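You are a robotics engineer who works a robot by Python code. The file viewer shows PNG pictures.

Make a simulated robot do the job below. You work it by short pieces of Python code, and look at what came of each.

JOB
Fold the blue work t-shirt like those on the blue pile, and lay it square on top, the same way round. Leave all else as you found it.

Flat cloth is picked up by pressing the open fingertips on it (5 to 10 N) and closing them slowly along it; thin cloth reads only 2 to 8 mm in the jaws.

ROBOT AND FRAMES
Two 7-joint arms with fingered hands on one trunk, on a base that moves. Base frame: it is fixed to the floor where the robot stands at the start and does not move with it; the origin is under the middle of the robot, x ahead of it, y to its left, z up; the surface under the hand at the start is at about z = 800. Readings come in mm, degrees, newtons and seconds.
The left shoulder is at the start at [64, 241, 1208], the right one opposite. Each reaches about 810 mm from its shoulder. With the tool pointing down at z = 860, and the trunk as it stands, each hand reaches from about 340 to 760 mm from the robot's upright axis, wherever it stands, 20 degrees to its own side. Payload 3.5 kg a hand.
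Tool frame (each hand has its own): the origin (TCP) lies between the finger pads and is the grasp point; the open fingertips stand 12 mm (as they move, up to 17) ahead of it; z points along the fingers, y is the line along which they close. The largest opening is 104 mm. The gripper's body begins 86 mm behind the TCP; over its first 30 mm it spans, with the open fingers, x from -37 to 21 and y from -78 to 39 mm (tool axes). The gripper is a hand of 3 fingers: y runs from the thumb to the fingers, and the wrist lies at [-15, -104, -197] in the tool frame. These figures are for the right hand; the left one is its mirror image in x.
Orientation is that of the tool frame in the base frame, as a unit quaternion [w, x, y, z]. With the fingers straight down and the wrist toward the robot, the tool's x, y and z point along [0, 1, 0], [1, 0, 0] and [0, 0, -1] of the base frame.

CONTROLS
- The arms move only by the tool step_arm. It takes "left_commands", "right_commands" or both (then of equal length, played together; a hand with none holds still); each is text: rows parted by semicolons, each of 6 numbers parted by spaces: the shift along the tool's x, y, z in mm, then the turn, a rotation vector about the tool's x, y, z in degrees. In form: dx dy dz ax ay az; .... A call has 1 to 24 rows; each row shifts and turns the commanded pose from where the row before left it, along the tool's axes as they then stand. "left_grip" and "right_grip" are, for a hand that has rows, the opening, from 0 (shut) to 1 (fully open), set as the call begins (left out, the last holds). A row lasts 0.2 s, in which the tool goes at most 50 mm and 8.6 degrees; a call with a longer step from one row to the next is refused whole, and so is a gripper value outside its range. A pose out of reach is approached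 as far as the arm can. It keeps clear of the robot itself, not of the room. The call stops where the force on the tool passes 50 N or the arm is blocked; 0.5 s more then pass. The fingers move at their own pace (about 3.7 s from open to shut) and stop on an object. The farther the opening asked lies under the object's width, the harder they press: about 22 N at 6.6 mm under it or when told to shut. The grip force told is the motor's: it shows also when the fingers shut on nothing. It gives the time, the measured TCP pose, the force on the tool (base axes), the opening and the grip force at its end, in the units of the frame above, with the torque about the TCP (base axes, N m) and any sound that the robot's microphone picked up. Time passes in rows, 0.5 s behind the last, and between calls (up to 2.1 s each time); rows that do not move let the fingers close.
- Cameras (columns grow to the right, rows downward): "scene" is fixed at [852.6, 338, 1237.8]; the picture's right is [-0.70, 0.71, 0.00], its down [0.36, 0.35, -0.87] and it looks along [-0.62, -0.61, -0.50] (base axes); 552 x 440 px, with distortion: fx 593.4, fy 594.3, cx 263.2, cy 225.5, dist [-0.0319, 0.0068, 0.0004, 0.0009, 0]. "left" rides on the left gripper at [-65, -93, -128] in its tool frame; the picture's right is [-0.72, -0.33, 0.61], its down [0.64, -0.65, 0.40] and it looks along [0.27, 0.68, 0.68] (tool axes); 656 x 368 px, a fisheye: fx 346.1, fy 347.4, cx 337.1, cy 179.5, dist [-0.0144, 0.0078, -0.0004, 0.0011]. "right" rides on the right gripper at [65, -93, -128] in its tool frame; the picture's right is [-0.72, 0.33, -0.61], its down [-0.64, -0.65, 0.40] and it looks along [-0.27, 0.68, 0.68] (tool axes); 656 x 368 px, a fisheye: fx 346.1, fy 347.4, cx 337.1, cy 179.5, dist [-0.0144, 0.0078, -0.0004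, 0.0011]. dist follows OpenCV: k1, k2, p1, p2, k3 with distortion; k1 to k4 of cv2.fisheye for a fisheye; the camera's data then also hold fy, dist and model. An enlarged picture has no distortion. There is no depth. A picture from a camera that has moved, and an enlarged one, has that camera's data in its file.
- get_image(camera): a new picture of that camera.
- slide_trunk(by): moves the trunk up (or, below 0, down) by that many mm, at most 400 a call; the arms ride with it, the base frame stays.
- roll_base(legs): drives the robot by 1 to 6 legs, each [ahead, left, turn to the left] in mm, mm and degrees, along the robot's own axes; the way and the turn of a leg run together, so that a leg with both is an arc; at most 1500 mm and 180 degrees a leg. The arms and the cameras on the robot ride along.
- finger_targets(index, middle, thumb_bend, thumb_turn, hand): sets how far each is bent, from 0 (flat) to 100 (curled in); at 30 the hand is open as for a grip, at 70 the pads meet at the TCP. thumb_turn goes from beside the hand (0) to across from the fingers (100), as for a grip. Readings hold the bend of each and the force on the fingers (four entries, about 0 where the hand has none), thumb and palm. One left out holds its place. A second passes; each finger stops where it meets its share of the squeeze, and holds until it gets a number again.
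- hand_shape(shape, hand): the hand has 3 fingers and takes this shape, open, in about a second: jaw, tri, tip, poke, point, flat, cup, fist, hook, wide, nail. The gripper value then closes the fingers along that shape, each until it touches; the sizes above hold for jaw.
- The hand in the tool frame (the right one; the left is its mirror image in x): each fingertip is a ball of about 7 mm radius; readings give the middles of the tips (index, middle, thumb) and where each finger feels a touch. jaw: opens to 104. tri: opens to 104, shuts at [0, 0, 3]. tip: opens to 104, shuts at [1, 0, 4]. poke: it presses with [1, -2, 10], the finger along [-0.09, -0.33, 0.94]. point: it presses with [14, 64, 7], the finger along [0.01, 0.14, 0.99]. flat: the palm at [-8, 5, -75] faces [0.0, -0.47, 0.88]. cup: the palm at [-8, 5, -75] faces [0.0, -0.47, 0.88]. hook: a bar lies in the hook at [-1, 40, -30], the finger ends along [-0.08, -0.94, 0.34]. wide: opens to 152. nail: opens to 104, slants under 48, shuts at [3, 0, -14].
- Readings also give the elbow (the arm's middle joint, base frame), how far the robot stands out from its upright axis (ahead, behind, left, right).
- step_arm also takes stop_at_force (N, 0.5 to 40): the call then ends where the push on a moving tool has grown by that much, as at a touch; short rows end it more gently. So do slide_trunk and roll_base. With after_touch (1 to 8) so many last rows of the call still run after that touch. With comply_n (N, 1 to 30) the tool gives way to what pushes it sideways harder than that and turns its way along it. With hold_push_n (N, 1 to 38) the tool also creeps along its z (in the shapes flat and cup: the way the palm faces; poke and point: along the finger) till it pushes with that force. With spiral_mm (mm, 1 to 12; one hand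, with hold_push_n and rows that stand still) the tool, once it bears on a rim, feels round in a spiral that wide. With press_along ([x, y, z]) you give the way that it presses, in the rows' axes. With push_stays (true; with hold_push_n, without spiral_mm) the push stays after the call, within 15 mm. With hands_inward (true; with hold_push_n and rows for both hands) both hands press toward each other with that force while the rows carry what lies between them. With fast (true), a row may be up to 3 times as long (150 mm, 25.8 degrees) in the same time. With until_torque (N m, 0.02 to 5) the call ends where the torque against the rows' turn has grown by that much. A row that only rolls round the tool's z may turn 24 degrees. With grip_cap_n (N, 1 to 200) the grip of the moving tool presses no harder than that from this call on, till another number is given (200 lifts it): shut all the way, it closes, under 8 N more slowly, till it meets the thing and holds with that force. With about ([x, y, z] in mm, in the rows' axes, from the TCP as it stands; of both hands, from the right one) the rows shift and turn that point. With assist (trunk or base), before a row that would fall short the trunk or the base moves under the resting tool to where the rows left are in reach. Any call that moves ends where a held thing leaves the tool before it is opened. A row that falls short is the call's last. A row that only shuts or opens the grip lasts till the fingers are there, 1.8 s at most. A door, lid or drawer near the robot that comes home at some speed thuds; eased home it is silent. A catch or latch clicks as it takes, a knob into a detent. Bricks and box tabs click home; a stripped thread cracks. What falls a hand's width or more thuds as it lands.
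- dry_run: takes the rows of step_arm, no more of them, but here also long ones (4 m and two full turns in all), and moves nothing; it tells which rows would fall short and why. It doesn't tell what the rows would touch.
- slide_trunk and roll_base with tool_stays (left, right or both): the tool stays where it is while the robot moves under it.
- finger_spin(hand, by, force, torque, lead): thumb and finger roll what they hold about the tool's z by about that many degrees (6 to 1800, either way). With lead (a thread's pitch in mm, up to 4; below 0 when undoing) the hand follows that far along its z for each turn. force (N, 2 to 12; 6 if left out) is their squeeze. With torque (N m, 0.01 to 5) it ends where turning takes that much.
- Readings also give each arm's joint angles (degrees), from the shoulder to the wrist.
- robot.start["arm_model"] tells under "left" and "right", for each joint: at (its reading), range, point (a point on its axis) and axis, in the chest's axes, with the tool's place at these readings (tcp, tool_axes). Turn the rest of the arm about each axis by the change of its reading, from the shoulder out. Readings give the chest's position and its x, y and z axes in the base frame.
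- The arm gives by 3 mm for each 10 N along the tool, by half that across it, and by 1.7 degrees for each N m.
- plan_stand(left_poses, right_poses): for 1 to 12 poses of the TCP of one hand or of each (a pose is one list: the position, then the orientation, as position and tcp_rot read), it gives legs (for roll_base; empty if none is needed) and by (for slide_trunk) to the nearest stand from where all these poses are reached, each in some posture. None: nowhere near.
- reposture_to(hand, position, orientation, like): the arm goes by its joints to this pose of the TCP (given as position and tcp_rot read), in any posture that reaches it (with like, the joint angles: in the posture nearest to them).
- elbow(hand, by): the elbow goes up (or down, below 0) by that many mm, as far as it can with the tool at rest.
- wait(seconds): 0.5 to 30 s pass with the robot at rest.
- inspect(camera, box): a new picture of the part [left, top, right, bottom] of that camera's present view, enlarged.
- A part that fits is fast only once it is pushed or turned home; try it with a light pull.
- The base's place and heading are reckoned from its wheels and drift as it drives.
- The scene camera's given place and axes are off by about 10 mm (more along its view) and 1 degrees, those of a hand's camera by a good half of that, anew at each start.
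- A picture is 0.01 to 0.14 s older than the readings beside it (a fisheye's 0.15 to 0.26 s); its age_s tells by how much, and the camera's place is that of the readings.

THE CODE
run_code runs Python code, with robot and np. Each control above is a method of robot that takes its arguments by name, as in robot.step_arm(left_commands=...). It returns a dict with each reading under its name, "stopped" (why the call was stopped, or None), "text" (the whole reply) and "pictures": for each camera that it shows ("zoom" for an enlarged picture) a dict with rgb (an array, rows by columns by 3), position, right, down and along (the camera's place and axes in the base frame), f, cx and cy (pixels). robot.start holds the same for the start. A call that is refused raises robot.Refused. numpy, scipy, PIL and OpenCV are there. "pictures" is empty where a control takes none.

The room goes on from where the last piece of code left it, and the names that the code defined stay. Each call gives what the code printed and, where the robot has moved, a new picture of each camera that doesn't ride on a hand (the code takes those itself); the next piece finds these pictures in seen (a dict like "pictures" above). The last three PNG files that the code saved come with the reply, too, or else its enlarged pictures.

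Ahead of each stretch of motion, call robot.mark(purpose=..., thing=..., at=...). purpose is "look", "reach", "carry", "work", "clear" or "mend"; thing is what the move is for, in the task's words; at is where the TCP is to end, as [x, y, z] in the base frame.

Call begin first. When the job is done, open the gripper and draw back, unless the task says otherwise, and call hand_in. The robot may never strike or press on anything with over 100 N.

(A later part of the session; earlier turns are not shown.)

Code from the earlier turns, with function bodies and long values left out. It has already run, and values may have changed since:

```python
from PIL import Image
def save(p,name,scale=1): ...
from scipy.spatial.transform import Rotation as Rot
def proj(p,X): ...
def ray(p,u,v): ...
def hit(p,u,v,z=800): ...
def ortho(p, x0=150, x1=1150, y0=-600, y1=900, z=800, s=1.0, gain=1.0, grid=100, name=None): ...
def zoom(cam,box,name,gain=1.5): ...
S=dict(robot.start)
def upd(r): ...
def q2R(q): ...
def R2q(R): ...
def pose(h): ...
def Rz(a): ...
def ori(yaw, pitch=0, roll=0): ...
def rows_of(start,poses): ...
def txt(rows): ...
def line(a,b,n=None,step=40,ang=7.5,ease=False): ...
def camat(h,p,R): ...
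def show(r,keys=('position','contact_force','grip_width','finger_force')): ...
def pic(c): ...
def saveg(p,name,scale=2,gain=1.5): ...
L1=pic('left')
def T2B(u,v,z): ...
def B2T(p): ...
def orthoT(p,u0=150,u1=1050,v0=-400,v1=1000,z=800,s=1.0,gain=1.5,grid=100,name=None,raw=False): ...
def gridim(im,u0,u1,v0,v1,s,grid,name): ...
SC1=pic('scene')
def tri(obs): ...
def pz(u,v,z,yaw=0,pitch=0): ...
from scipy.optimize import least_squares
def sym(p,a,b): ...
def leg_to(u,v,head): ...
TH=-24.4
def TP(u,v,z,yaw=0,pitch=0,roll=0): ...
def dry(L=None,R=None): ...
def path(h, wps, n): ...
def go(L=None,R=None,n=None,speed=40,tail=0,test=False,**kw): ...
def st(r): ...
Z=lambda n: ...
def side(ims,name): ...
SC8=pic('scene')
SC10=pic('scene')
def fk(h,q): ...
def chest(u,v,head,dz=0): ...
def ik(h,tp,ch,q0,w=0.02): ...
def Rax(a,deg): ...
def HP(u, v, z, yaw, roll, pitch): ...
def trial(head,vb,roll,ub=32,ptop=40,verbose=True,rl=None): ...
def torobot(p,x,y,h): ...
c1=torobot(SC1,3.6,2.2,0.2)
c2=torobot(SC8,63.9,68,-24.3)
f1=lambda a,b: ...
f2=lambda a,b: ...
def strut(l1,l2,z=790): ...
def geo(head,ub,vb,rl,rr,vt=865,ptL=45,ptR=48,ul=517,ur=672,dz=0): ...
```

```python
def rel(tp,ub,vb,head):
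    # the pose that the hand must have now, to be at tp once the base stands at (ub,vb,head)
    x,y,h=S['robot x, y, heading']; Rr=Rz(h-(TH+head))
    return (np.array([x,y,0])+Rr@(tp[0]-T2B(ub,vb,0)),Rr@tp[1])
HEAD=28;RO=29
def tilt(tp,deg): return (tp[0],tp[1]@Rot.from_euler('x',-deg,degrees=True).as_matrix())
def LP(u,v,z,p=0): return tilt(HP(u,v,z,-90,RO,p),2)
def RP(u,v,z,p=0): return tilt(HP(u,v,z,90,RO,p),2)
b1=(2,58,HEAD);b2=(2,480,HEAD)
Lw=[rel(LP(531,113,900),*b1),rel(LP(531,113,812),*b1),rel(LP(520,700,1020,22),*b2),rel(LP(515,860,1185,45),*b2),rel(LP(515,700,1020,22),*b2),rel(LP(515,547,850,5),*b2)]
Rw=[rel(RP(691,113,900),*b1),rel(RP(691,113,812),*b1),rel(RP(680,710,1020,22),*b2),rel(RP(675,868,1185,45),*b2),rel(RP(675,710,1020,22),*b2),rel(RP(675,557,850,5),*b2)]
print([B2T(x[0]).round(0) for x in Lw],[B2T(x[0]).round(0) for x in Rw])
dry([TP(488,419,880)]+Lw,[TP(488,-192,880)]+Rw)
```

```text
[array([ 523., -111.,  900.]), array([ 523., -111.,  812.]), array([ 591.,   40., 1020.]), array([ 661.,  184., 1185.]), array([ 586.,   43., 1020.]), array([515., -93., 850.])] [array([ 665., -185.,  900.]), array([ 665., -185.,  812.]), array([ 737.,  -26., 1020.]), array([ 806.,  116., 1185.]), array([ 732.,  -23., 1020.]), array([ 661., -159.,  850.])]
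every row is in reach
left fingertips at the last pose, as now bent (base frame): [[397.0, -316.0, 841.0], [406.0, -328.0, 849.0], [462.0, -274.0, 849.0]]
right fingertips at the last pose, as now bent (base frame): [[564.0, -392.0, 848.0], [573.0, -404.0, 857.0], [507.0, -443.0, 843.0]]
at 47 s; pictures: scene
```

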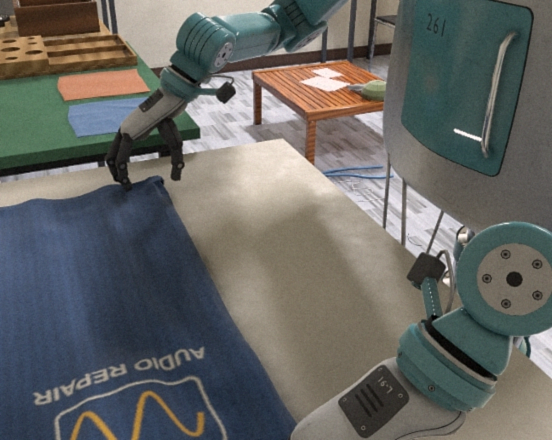

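```python
robot.mark(purpose='reach',thing='blue work t-shirt, middle',at=T2B(531,113,900).tolist())
WL=[TP(490,412,868,-3),rel(LP(531,113,905),*b1)]; WR=[TP(490,-192,868,3),rel(RP(691,113,905),*b1)]
go(WL,WR,speed=42,test=True)
r=go(WL,WR,speed=42,left_grip=0.65,right_grip=0.65)
print(S['left_joint angles'],S['right_joint angles'],B2T(S['left_elbow']),B2T(S['right_elbow']))
if r['stopped'] is None:
    lg=leg_to(*b1); print(lg)
    r=upd(robot.roll_base(legs=[lg])); st(r); print(S['robot x, y, heading'],B2T(S['robot x, y, heading'][:2]+[0]))
L11=pic('left');R11=pic('right');SC11=pic('scene')
saveg(L11,'a.png');saveg(R11,'b.png')
side([orthoT(L11,350,900,-350,300,z=808,s=1.1,grid=50),orthoT(R11,350,900,0,900,z=808,s=1.1,grid=50)],'c.png')
```

```text
19 every row is in reach
left fingertips at the last pose, as now bent (base frame): [[397.0, -337.0, 899.0], [406.0, -348.0, 907.0], [462.0, -294.0, 901.0]]
right fingertips at the last pose, as now bent (base frame): [[556.0, -418.0, 900.0], [565.0, -430.0, 908.0], [498.0, -470.0, 901.0]]
t 50.9 stopped None
  left T [ 521.6 -111.5  903.9] F [-0.  -0.4 -1. ] w 65.9 ff 0.1 [0.0, 0.0, 0.1, 0.0, 0.0, 0.0]
  right T [ 664.3 -186.6  905.5] F [-0.7 -0.2 -1.9] w 68.2 ff 0.1 [0.0, 0.1, 0.0, 0.0, 0.0, 0.1]
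[76.3, -5.6, -84.2, 62.5, 88.8, -43.7, -70.8] [54.3, 43.2, -45.2, 82.3, 64.5, -49.7, -48.9] [ 371.38893539  270.59057388 1105.        ] [ 278.80526598 -343.50491068 1064.        ]
[-34.96703207567649, -22.819304587234456, 27.900000000000002]
t 53.0 stopped None
  left T [529.  110.7 903.8] F [ 0.6 -0.4 -0.5] w 65.9 ff 0.0 [0.0, 0.0, 0.0, 0.0, 0.1, 0.1]
  right T [690.7 109.5 905.5] F [ 0.2 -0.4 -1.7] w 68.6 ff 0.1 [0.1, 0.1, 0.0, 0.0, 0.0, 0.0]
[25.8, 54.2, 3.4] [ 1.10537835 60.01714871  0.        ]
at 53 s; pictures: scene, a.png, b.png, c.png
```

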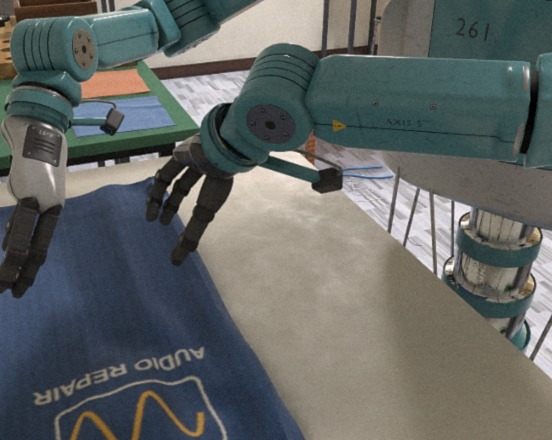

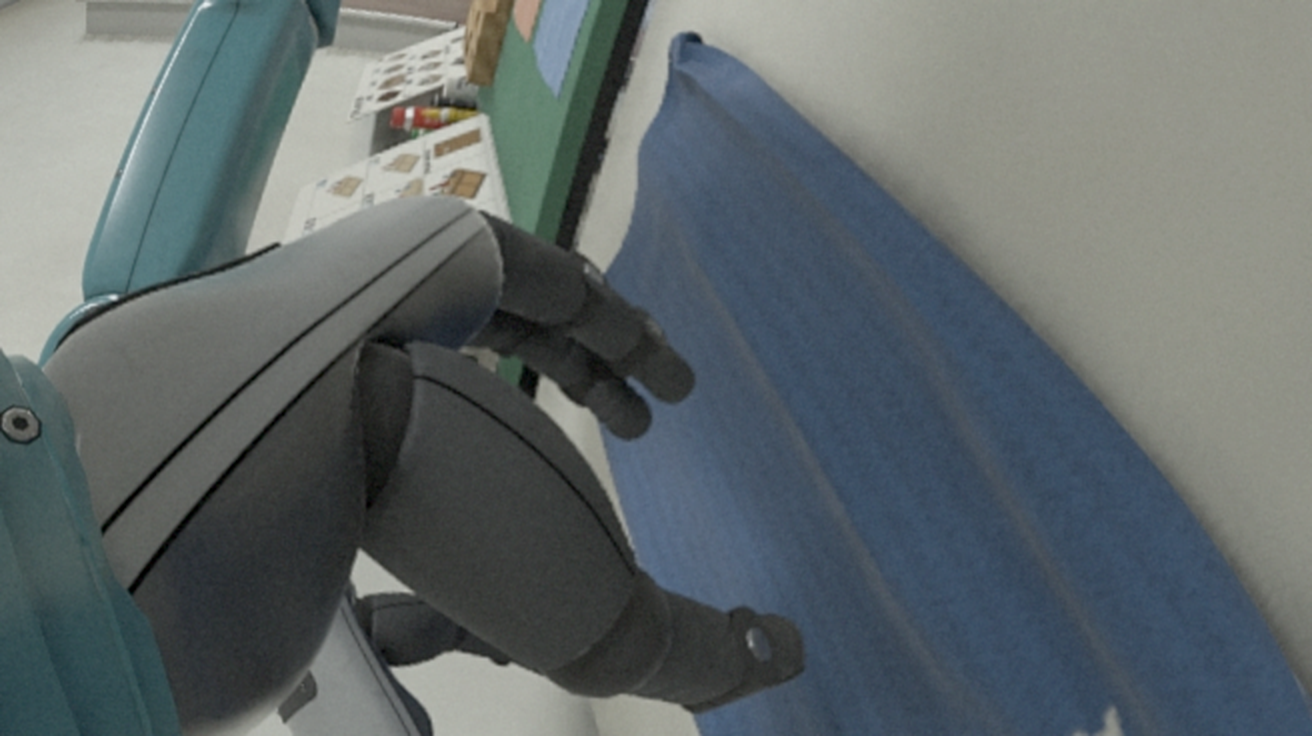

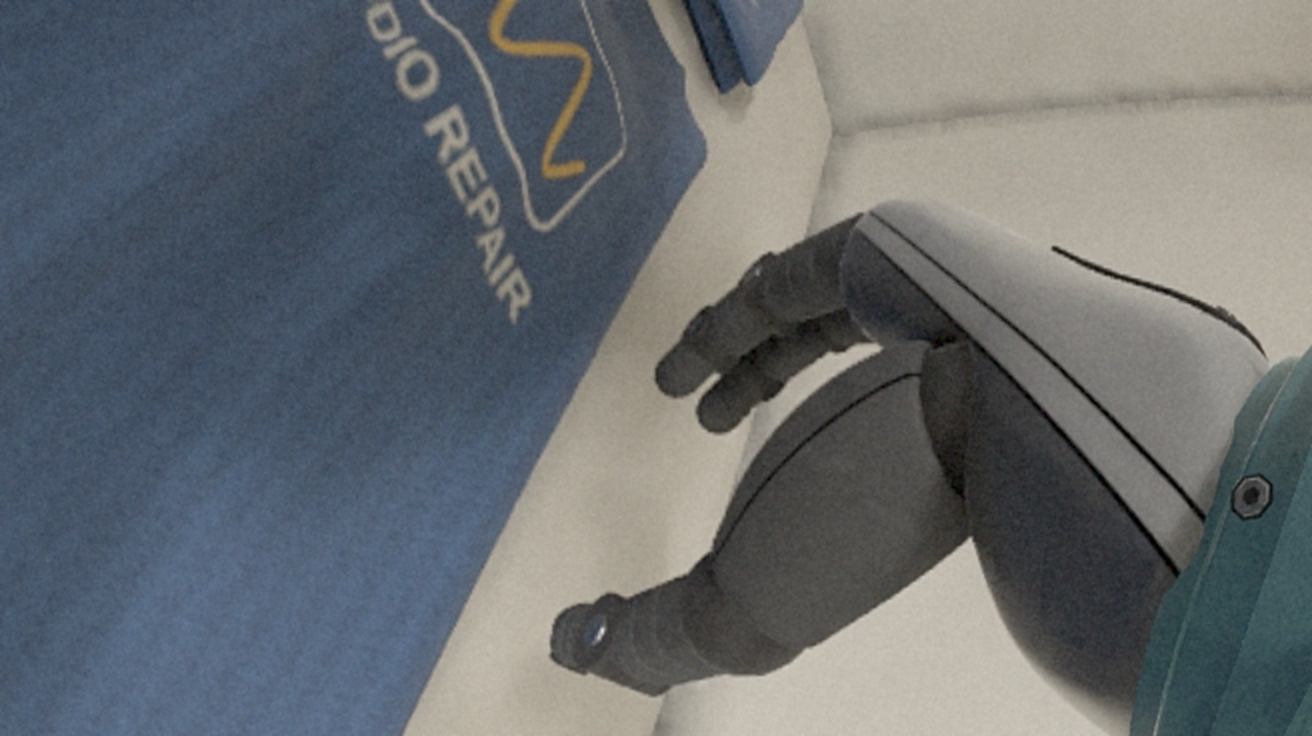

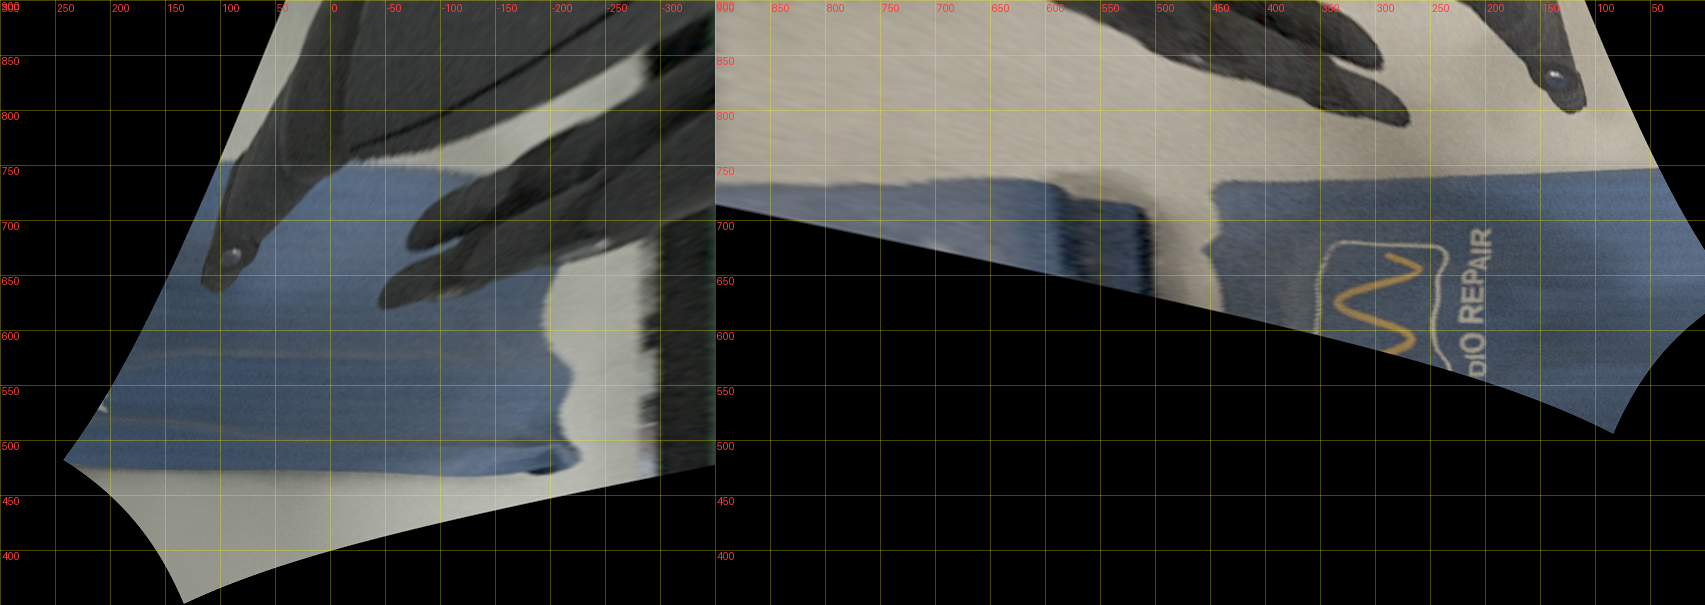

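```python
from scipy.ndimage import map_coordinates, gaussian_filter
def edge(p,a,b,n=25,w=5,ridge=False):
    g=gaussian_filter(p['rgb'].astype(float),(0.8,0.8,0)); a=np.array(a,float);b=np.array(b,float)
    d=(b-a)/np.linalg.norm(b-a); nn=np.array([-d[1],d[0]]); out=[]
    s=np.arange(-w,w+.01,0.1)
    for t in np.linspace(0,1,n):
        c=a+t*(b-a); prof=0
        for o in (-1.5,0,1.5):
            q=c+o*d+s[:,None]*nn
            prof=prof+np.stack([map_coordinates(g[...,k],[q[:,1],q[:,0]],order=3,mode='nearest',prefilter=False) for k in range(3)],-1)
        m=prof.sum(1) if ridge else np.linalg.norm(np.gradient(prof,axis=0),axis=1)
        out.append(c+s[np.argmax(m)]*nn)
    return np.array(out)
Ls=[('v',SC8,(292,146),(545,374),False),('v',SC1,(250,175),(362,303),False),('u',SC8,(10,182),(275,140),False),('u',SC1,(5,208),(235,170),False),('u',SC1,(105,409),(222,373),True)]
E=[(k,edge(p,a,b,ridge=rd,w=4)) for k,p,a,b,rd in Ls]
def adj(p,x):
    c=dict(p);R=Rot.from_rotvec(np.radians(x[:3])).as_matrix()
    for k in ['right','down','along']: c[k]=R@p[k]
    if len(x)>3: c['position']=p['position']+x[3:6]
    return c
def f(x):
    c=adj(SC1,x); res=[]
    for k,pts in E:
        W=np.array([B2T(hit(c,*q)) for q in pts]); y=W[:,0] if k=='v' else W[:,1]
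        res+=list((y-y.mean())*(1 if k=='v' else 0.5))
    return np.r_[res,x[:3]*0.5]
s=least_squares(f,np.zeros(3),loss='soft_l1'); print(s.x,np.abs(s.fun).mean())
cs=adj(SC1,s.x)
for k,pts in E:
    W=np.array([B2T(hit(cs,*q)) for q in pts]); print(k,W[[0,12,-1],:2].round(1).tolist())
xs=s.x
zd=robot.inspect(camera='scene',box=[0,150,240,330])['pictures']['zoom']
Image.fromarray(np.clip(255*(zd['rgb']/255.)**(1/1.6),0,255).astype(np.uint8)).resize((zd['rgb'].shape[1]*2,zd['rgb'].shape[0]*2),Image.LANCZOS).save('a.png')
for h in ['left','right']:
    p,R=pose(h); T=np.array([p+R@np.array(t) for t in S[h+'_fingertips']]); a,b,_=proj(zd,T); print(h,np.c_[a*2,b*2].round(0),[B2T(t).round(1) for t in T])
```

```text
[ 0.86056858 -0.47054938 -1.30381941] 0.5843841534610004
v [[200.6, -257.3], [201.0, 142.6], [200.9, 364.6]]
v [[318.3, -171.6], [318.5, 42.8], [318.7, 194.5]]
u [[690.1, -299.9], [470.0, -298.3], [216.0, -300.5]]
u [[700.5, -207.6], [526.5, -207.4], [330.6, -207.4]]
u [[625.3, 239.3], [567.9, 239.4], [506.8, 239.6]]
left [[783. 371.]
 [723. 351.]
 [839. 534.]] [array([525.,  70., 898.]), array([539.5,  69.7, 906.4]), array([531.1, 151.1, 900.1])]
right [[112. 678.]
 [ 27. 660.]
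 [ 71. 486.]] [array([686.5, 150.7, 900.8]), array([701.5, 150.8, 909.1]), array([693. ,  69.3, 901.4])]
at 53 s; pictures: a.png
```

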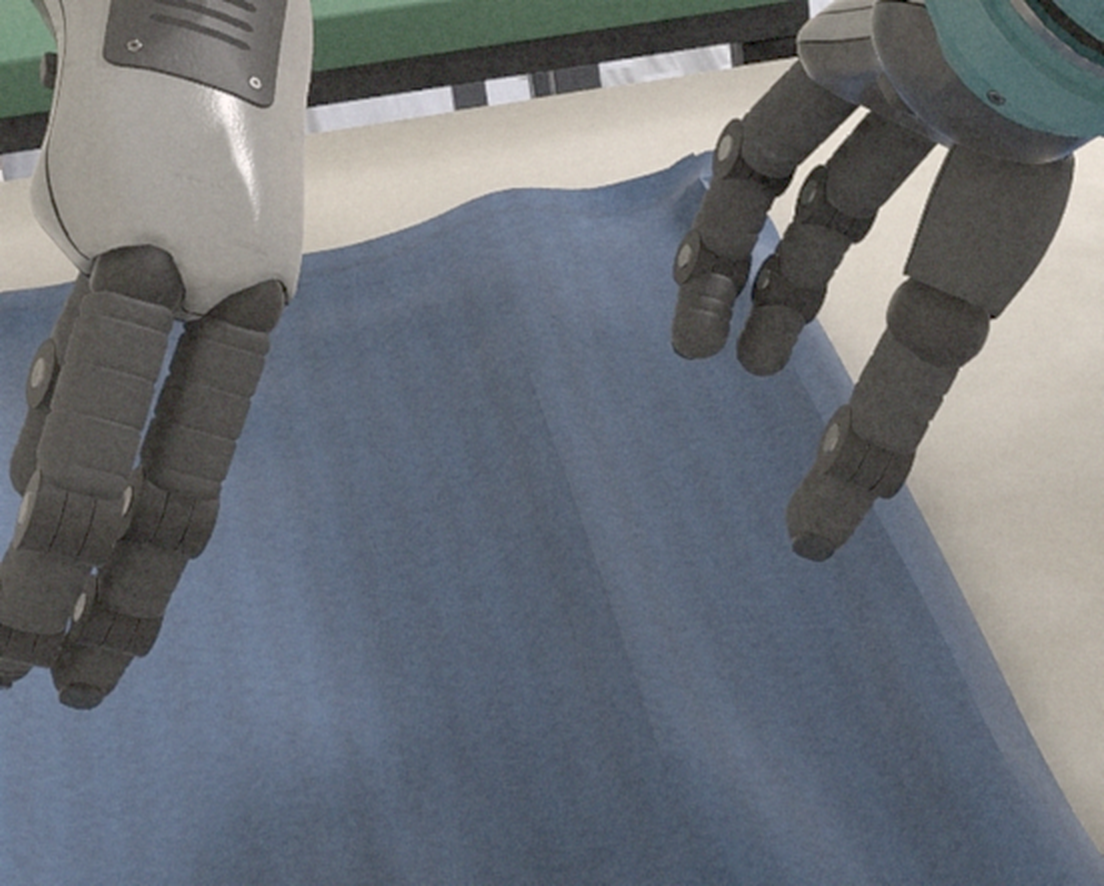

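```python
zc=adj(zd,xs)
obs={'left':[(765,347),(698,332),(819,522)],'right':[(85,677),(5,655),(40,468)]}
A=[];B=[]
for h in obs:
    p,R=pose(h)
    for t,q in zip(S[h+'_fingertips'],obs[h]):
        X=p+R@np.array(t); W=B2T(hit(zc,q[0]/2,q[1]/2,X[2])); A.append(B2T(X)[:2]);B.append(W[:2]); print(h,B2T(X).round(1),W.round(1),(W-B2T(X)).round(1))
def rigid(A,B):
    A=np.array(A);B=np.array(B);a=A-A.mean(0);b=B-B.mean(0)
    return np.degrees(np.arctan2((a[:,0]*b[:,1]-a[:,1]*b[:,0]).sum(),(a*b).sum())),B.mean(0)-A.mean(0)
print(rigid(A,B))
orthoT(adj(SC11,xs),400,800,-300,450,z=808,s=1.8,grid=50,name='c.png');
```

```text
left [525.  70. 898.] [517.   82.5 898. ] [-7.9 12.6  0. ]
left [539.5  69.7 906.4] [533.4  83.7 906.4] [-6.1 14.   0. ]
left [531.1 151.1 900.1] [525.9 165.9 900.1] [-5.3 14.8 -0. ]
right [686.5 150.7 900.8] [679.5 165.8 900.8] [-7.  15.1  0. ]
right [701.5 150.8 909.1] [692.9 164.4 909.1] [-8.5 13.6  0. ]
right [693.   69.3 901.4] [685.   80.3 901.4] [-8.1 11.   0. ]
(np.float64(-0.20838757659349919), array([-7.15407167, 13.50934718]))
at 53 s; pictures: c.png
```

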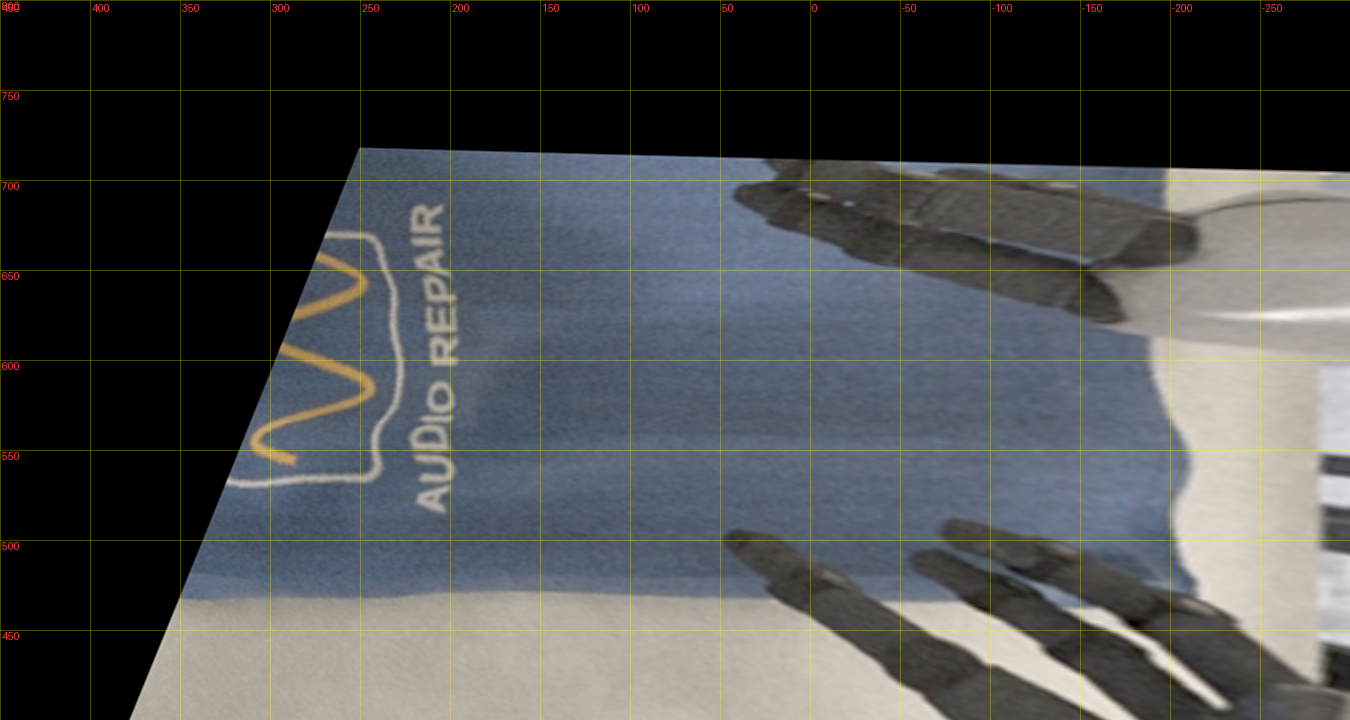

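```python
robot.mark(purpose='reach',thing='blue work t-shirt, middle',at=T2B(531,113,816).tolist())
go([LP(528,113,822)],[RP(688,113.5,822)],n=4)
r=upd(robot.step_arm(left_commands=Z(6),right_commands=Z(6),hold_push_n=8,push_stays=True)); st(r)
for h in ['left','right']:
    p,R=pose(h); print(h,B2T(S[h+'_ft_torque']).round(2),[B2T(p+R@np.array(t)).round(1) for t in S[h+'_fingertips']])
saveg(pic('left'),'a.png');saveg(pic('right'),'b.png');zoom('scene',[0,200,240,400],'c.png',1.6);
```

```text
t 54.2 stopped None
  left T [527.6 113.3 821.8] F [ 0.3 -0.1  0. ] w 65.9 ff 0.1 [0.1, 0.0, 0.0, 0.0, 0.1, 0.0]
  right T [687.9 113.7 822.1] F [-0.3 -0.7 -1.6] w 68.6 ff 0.1 [0.0, 0.1, 0.0, 0.0, 0.0, 0.0]
t 55.9 stopped None
  left T [533.  111.4 814.9] F [-1.4  0.2  6.8] w 66.7 ff 0.0 [0.0, 0.0, 0.0, 0.1, 0.0, 0.0]
  right T [693.4 115.3 814.5] F [-1.8 -0.5  5.9] w 66.3 ff 0.1 [0.1, 0.1, 0.0, 0.0, 0.0, 0.1]
left [-0.05  0.01  0.01] [array([529.2,  70.6, 809.4]), array([543.8,  70.5, 817.8]), array([534.6, 153.4, 810.6])]
right [ 0.09 -0.17 -0.05] [array([688.7, 157. , 810.1]), array([703.8, 156.7, 818.2]), array([696.8,  73.3, 811. ])]
at 56 s; pictures: scene, a.png, b.png, c.png
```

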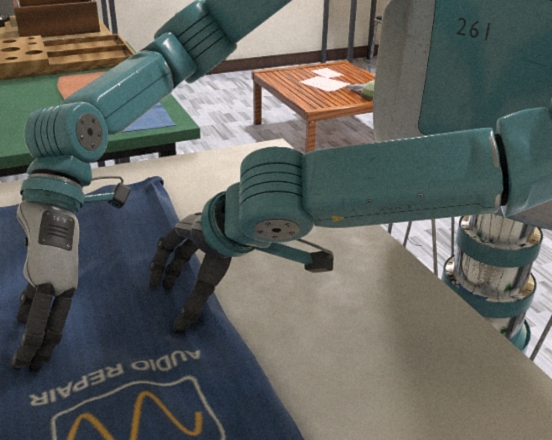

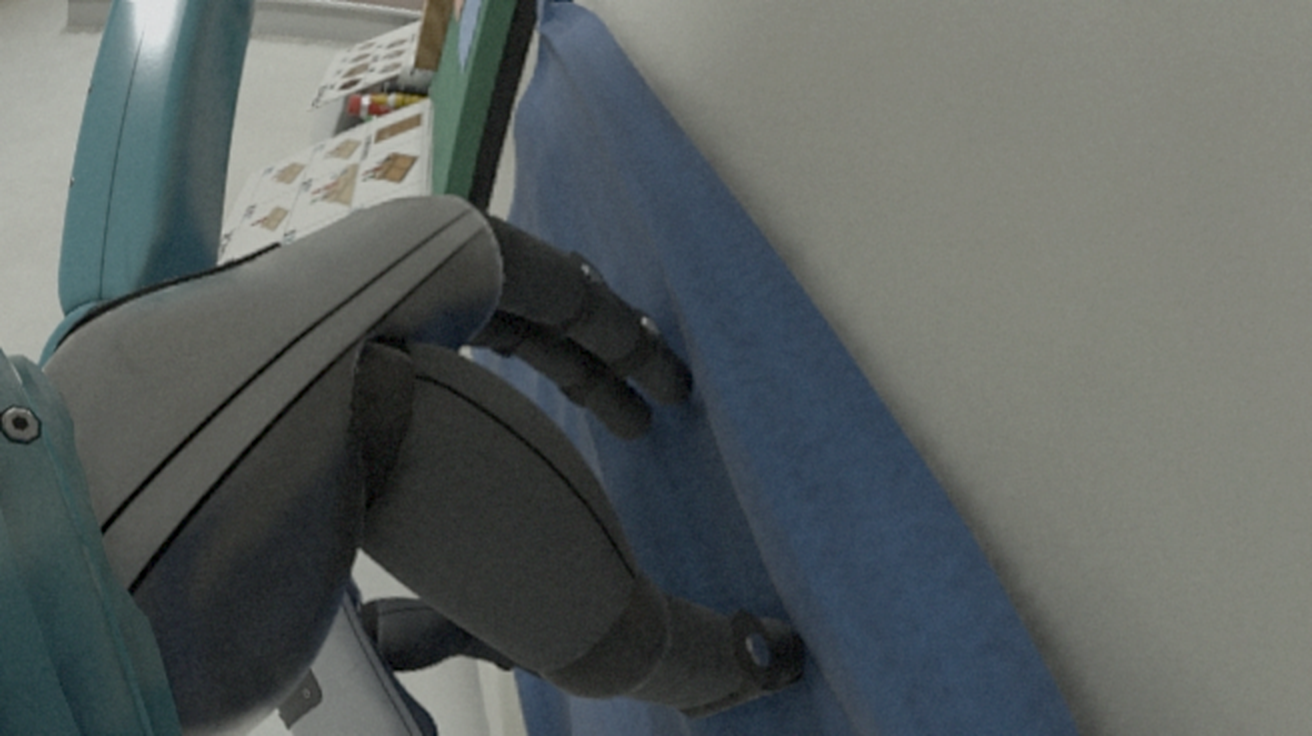

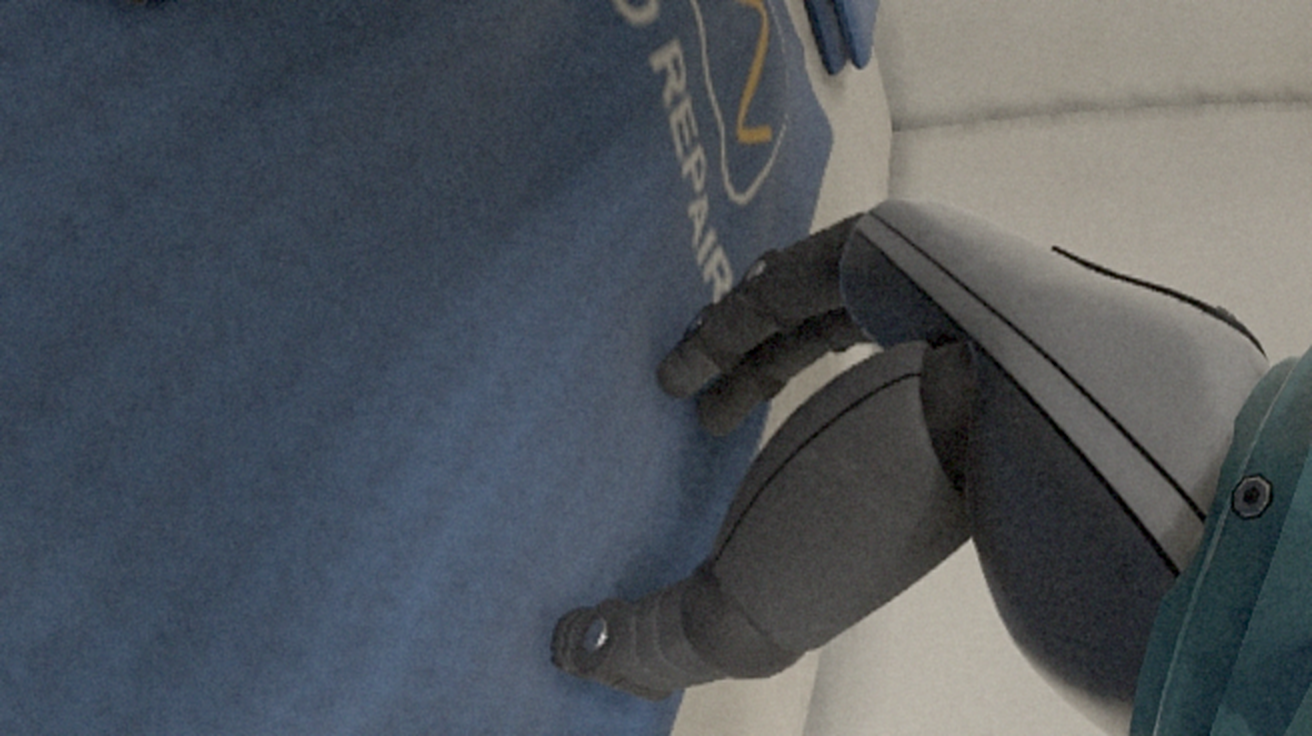

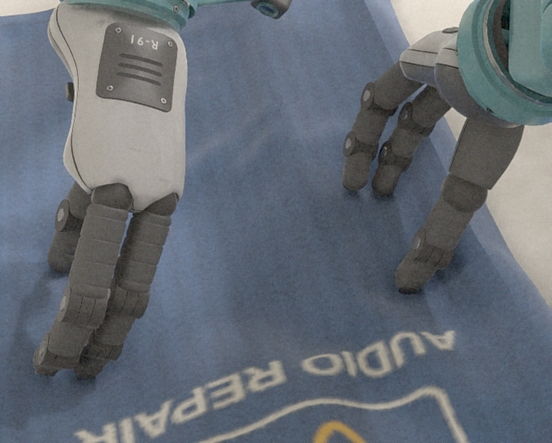

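```python
robot.mark(purpose='work',thing='blue work t-shirt, pinch the middle',at=T2B(533,108,815).tolist())
c=txt([[0,0.35,0,0,0,0]]*13+[[0]*6]*3)
r=upd(robot.step_arm(left_commands=c,right_commands=c,left_grip=0,right_grip=0,hold_push_n=8)); st(r)
for h in ['left','right']:
    p,R=pose(h); print(h,S[h+'_fingertips'],[B2T(p+R@np.array(t)).round(1) for t in S[h+'_fingertips']])
saveg(pic('left'),'a.png');saveg(pic('right'),'b.png');zoom('scene',[0,180,300,420],'c.png',1.6);
```

```text
t 62.5 stopped None
  left T [536.1 109.4 816.3] F [ 1.6  2.7 10.4] w 7.4 ff 22.6 [0.1, 0.1, 0.0, 0.1, 0.0, 0.0]
  right T [695.8 117.4 814.1] F [-1.5 -2.9  7.9] w 8.6 ff 21.3 [0.0, 0.0, 0.1, 0.1, 0.1, 0.0]
left [[-6.7, 16.2, 2.5], [6.4, 6.9, 6.5], [-2.7, -6.8, 2.9]] [array([531.2,  93.2, 811.3]), array([544.7, 102.3, 814. ]), array([535.3, 116.1, 812.2])]
right [[5.3, 15.3, 1.1], [-9.6, 3.7, 6.1], [1.4, -9.2, 1.3]] [array([691.5, 132.8, 811.1]), array([707.1, 121.3, 813.6]), array([695.4, 108.3, 812. ])]
at 63 s; pictures: scene, a.png, b.png, c.png
```

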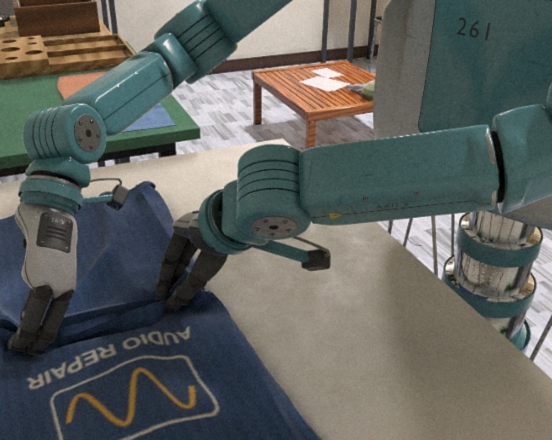

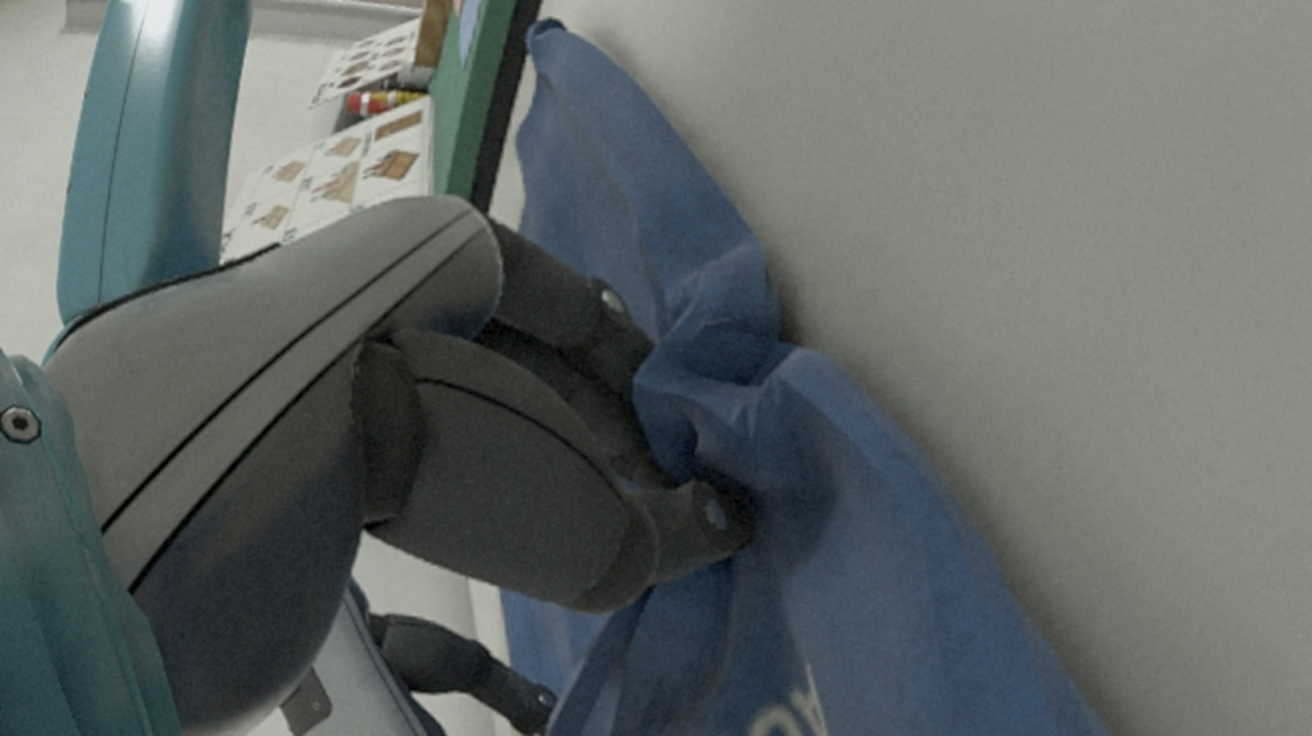

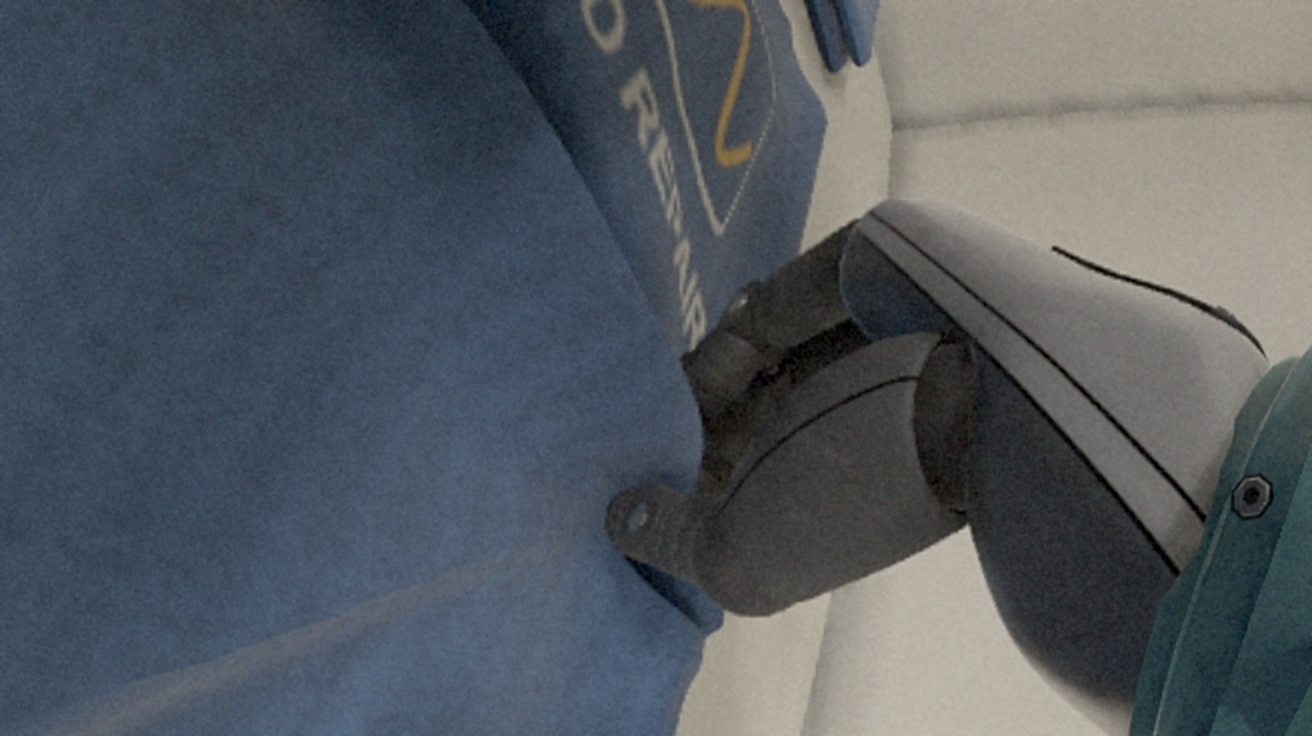

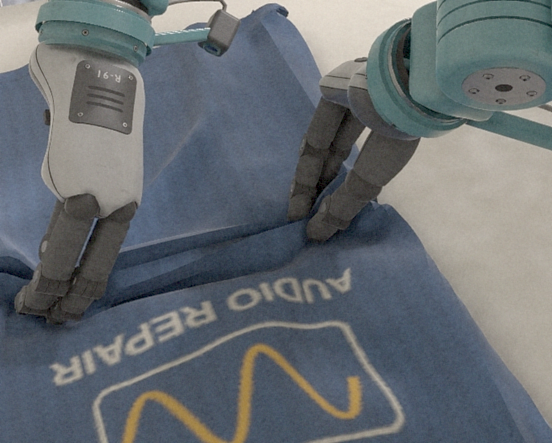

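```python
robot.mark(purpose='work',thing='blue work t-shirt, fold in half',at=T2B(533,200,950).tolist())
r=go([LP(535,113,842,1),LP(532,198,950,14)],[RP(695,117,841,1),RP(692,201,949,14)],speed=26)
for h in ['left','right']:
    p,R=pose(h); print(h,S[h+'_fingertips'],[B2T(p+R@np.array(t)).round(1) for t in S[h+'_fingertips']])
saveg(pic('left'),'a.png');saveg(pic('right'),'b.png');saveg(pic('scene'),'c.png',gain=1.4)
```

```text
t 65.5 stopped None
  left T [531.1 197.6 944.7] F [ 0.6  0.1 -1.7] w 4.7 ff 22.0 [0.0, 0.1, 0.0, 0.0, 0.0, 0.1]
  right T [692.1 202.1 941.9] F [-0.6 -1.1 -2.6] w 6.6 ff 21.9 [0.0, 0.0, 0.0, 0.1, 0.0, 0.0]
left [[-7.0, 17.5, 2.7], [8.3, 5.1, 5.8], [-4.8, -5.2, 1.8]] [array([525.9, 181.7, 935.5]), array([541.1, 192.6, 942.5]), array([527.9, 203.5, 942. ])]
right [[4.2, 17.9, 2.5], [-10.0, -3.6, 2.8], [5.7, -0.9, -1.1]] [array([689.4, 220.4, 942.6]), array([702.3, 198.1, 943.3]), array([686.6, 201.6, 939.9])]
at 66 s; pictures: scene, a.png, b.png, c.png
```

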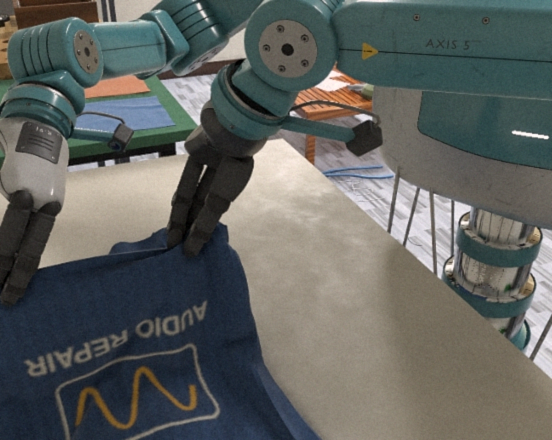

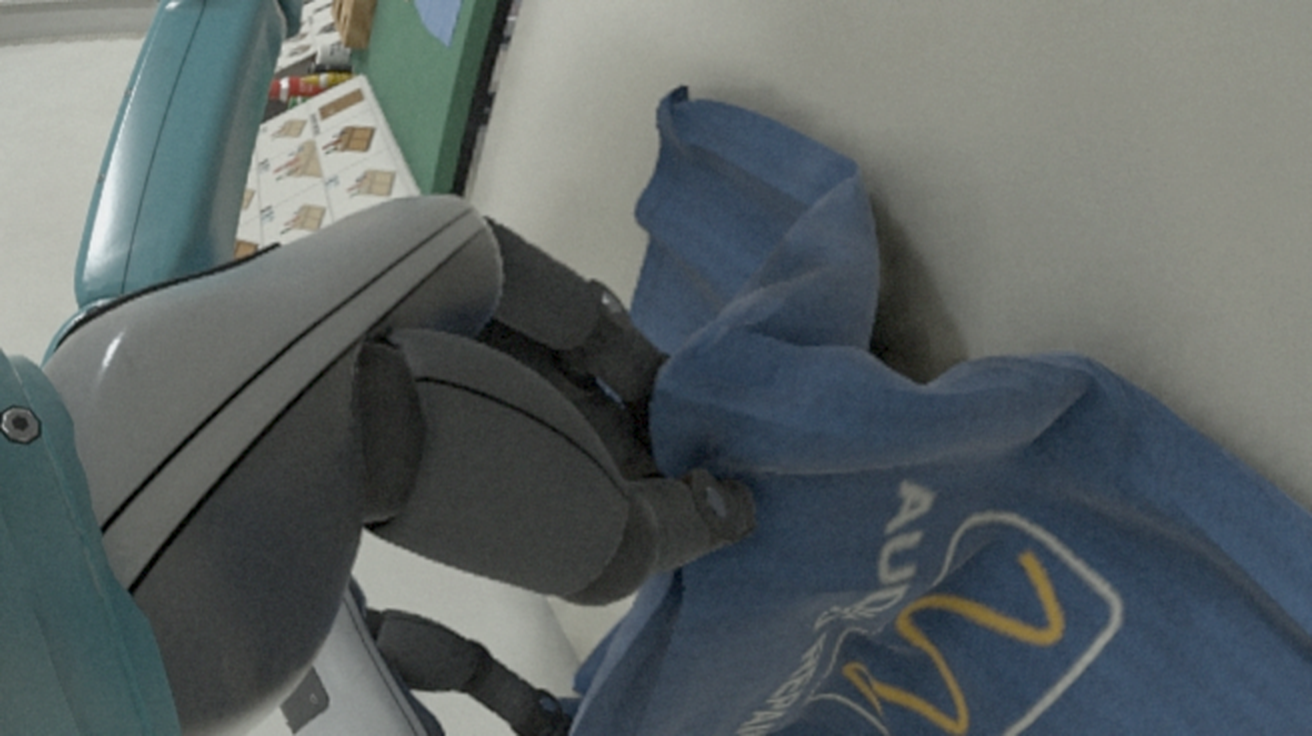

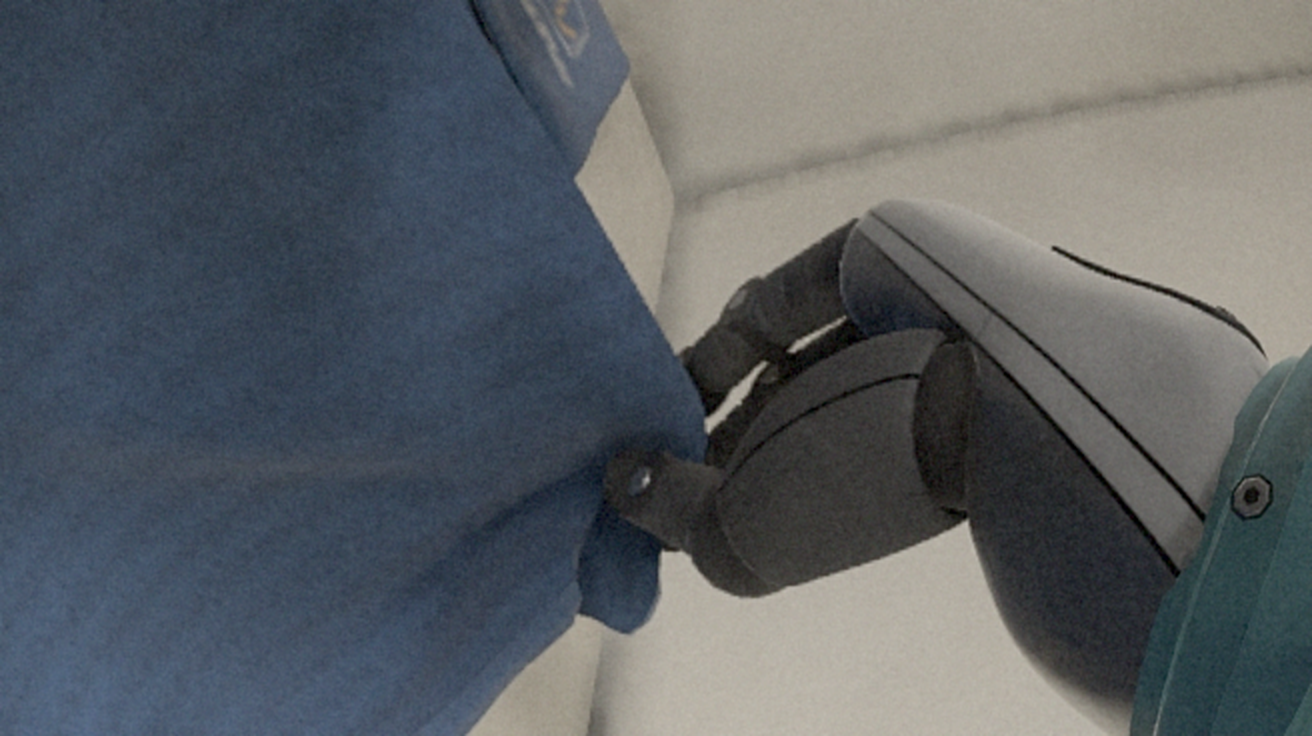

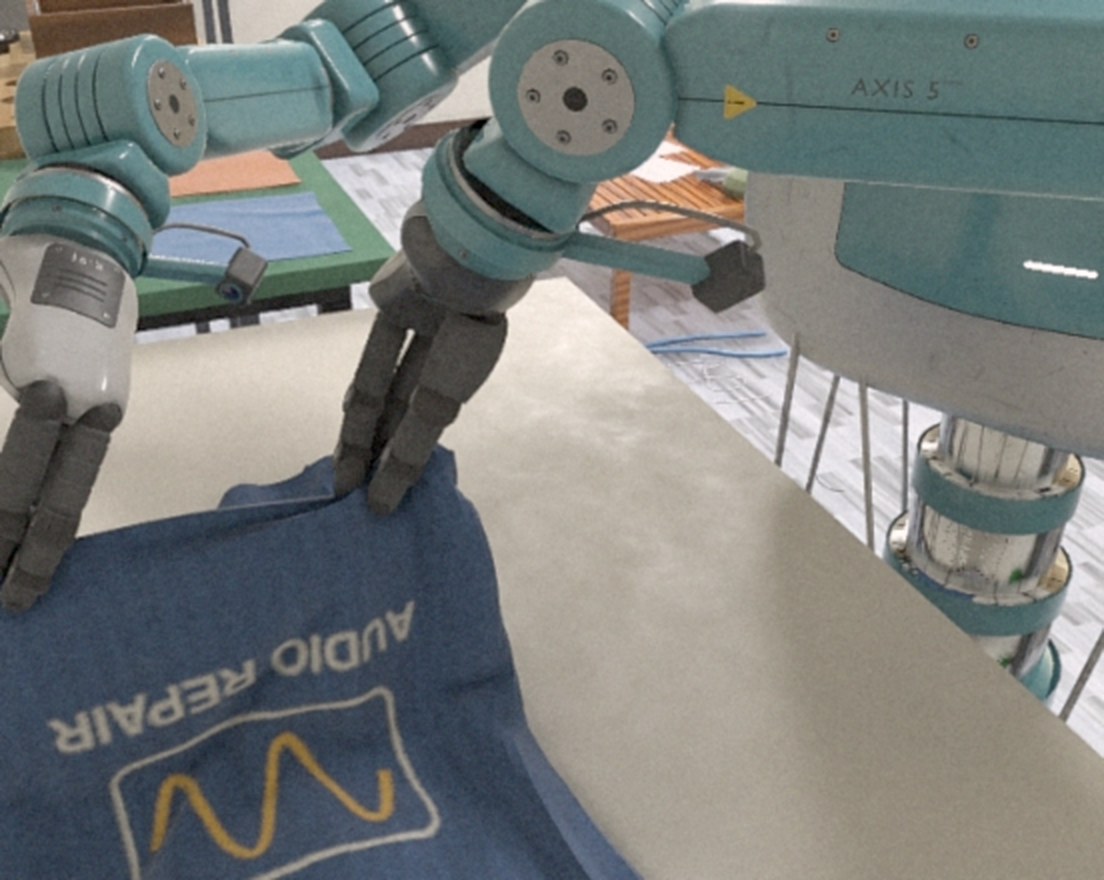

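```python
def pc(h): t=np.array(S[h+'_fingertips']); return (t[0]+t[2])/2
PC={h:pc(h) for h in ['left','right']}
def pinch(h): p,R=pose(h); return B2T(p+R@pc(h))
def LC(u,v,z,p): P_,R_=LP(u,v,z,p); return (P_-R_@PC['left'],R_)
def RC(u,v,z,p): P_,R_=RP(u,v,z,p); return (P_-R_@PC['right'],R_)
print(pinch('left'),pinch('right'))
prof=[(300,1070,30),(400,1180,42),(440,1208,45)]
WL=[LC(524,v,z,p) for v,z,p in prof];WR=[RC(686,v,z,p) for v,z,p in prof]
go(WL,WR,speed=24,test=True)
WL=[LC(521,v,z,p) for v,z,p in prof];WR=[RC(683,v,z,p) for v,z,p in prof]
WL[-1]=LC(514,440,1208,45);WR[-1]=RC(676,440,1208,45)
go(WL,WR,speed=24,test=True)
```

```text
[526.88409341 192.62375455 938.7531052 ] [688.02693735 211.01357163 941.25108397]
17 every row is in reach
left fingertips at the last pose, as now bent (base frame): [[654.0, 176.0, 1201.0], [670.0, 176.0, 1212.0], [662.0, 189.0, 1217.0]]
right fingertips at the last pose, as now bent (base frame): [[809.0, 123.0, 1215.0], [814.0, 101.0, 1204.0], [801.0, 111.0, 1203.0]]
17 every row is in reach
left fingertips at the last pose, as now bent (base frame): [[645.0, 181.0, 1201.0], [661.0, 180.0, 1212.0], [653.0, 194.0, 1217.0]]
right fingertips at the last pose, as now bent (base frame): [[800.0, 127.0, 1215.0], [805.0, 105.0, 1204.0], [792.0, 115.0, 1203.0]]
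at 66 s; pictures: scene
```

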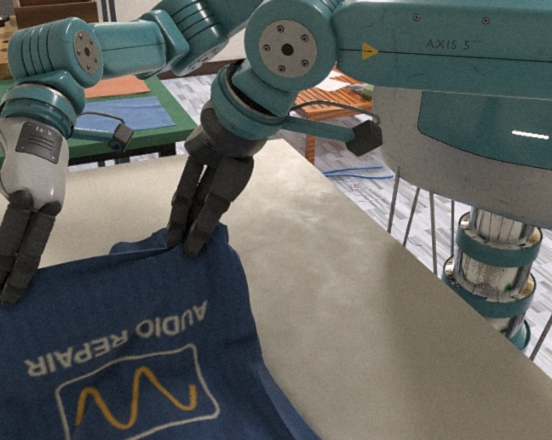

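```python
robot.mark(purpose='work',thing='blue work t-shirt, fold in half',at=WL[-1][0].tolist())
r=go(WL,WR,speed=24)
print(pinch('left'),pinch('right'),S['left_fingertips'],S['right_fingertips'])
print('elbows',B2T(S['left_elbow']),B2T(S['right_elbow']),S['stands out'],S['left_joint angles'],S['right_joint angles'],S['chest position'])
L12=pic('left');R12=pic('right');SC12=pic('scene')
saveg(L12,'a.png');saveg(R12,'b.png');saveg(SC12,'c.png',gain=1.4)
```

```text
t 69.7 stopped None
  left T [ 517.4  440.1 1215.7] F [ 0.9 -0.  -1.9] w 4.3 ff 21.6 [0.0, 0.0, 0.0, 0.1, 0.1, 0.0]
  right T [ 678.8  432.  1204.6] F [-0.4 -0.1 -3.2] w 6.2 ff 21.6 [0.0, 0.1, 0.0, 0.0, 0.0, 0.0]
[ 513.02044645  438.79826049 1207.35763987] [ 673.62454809  440.67888718 1209.4812676 ] [[-7.0, 17.5, 2.7], [9.3, 3.1, 6.1], [-5.6, -4.1, 2.2]] [[5.7, 18.4, 2.6], [-10.3, -4.3, 1.7], [5.9, 0.8, -2.1]]
elbows [ 182.66824384  451.81557376 1318.        ] [ 427.47844209   25.90717183 1160.        ] [790.0, 240.0, 330.0, 300.0] [118.2, 10.0, -83.4, 53.7, 92.2, -89.7, -92.0] [84.0, 0.5, -35.1, 44.7, 69.0, -29.1, -48.6] [68.3, 54.6, 1208.8]
at 70 s; pictures: scene, a.png, b.png, c.png
```

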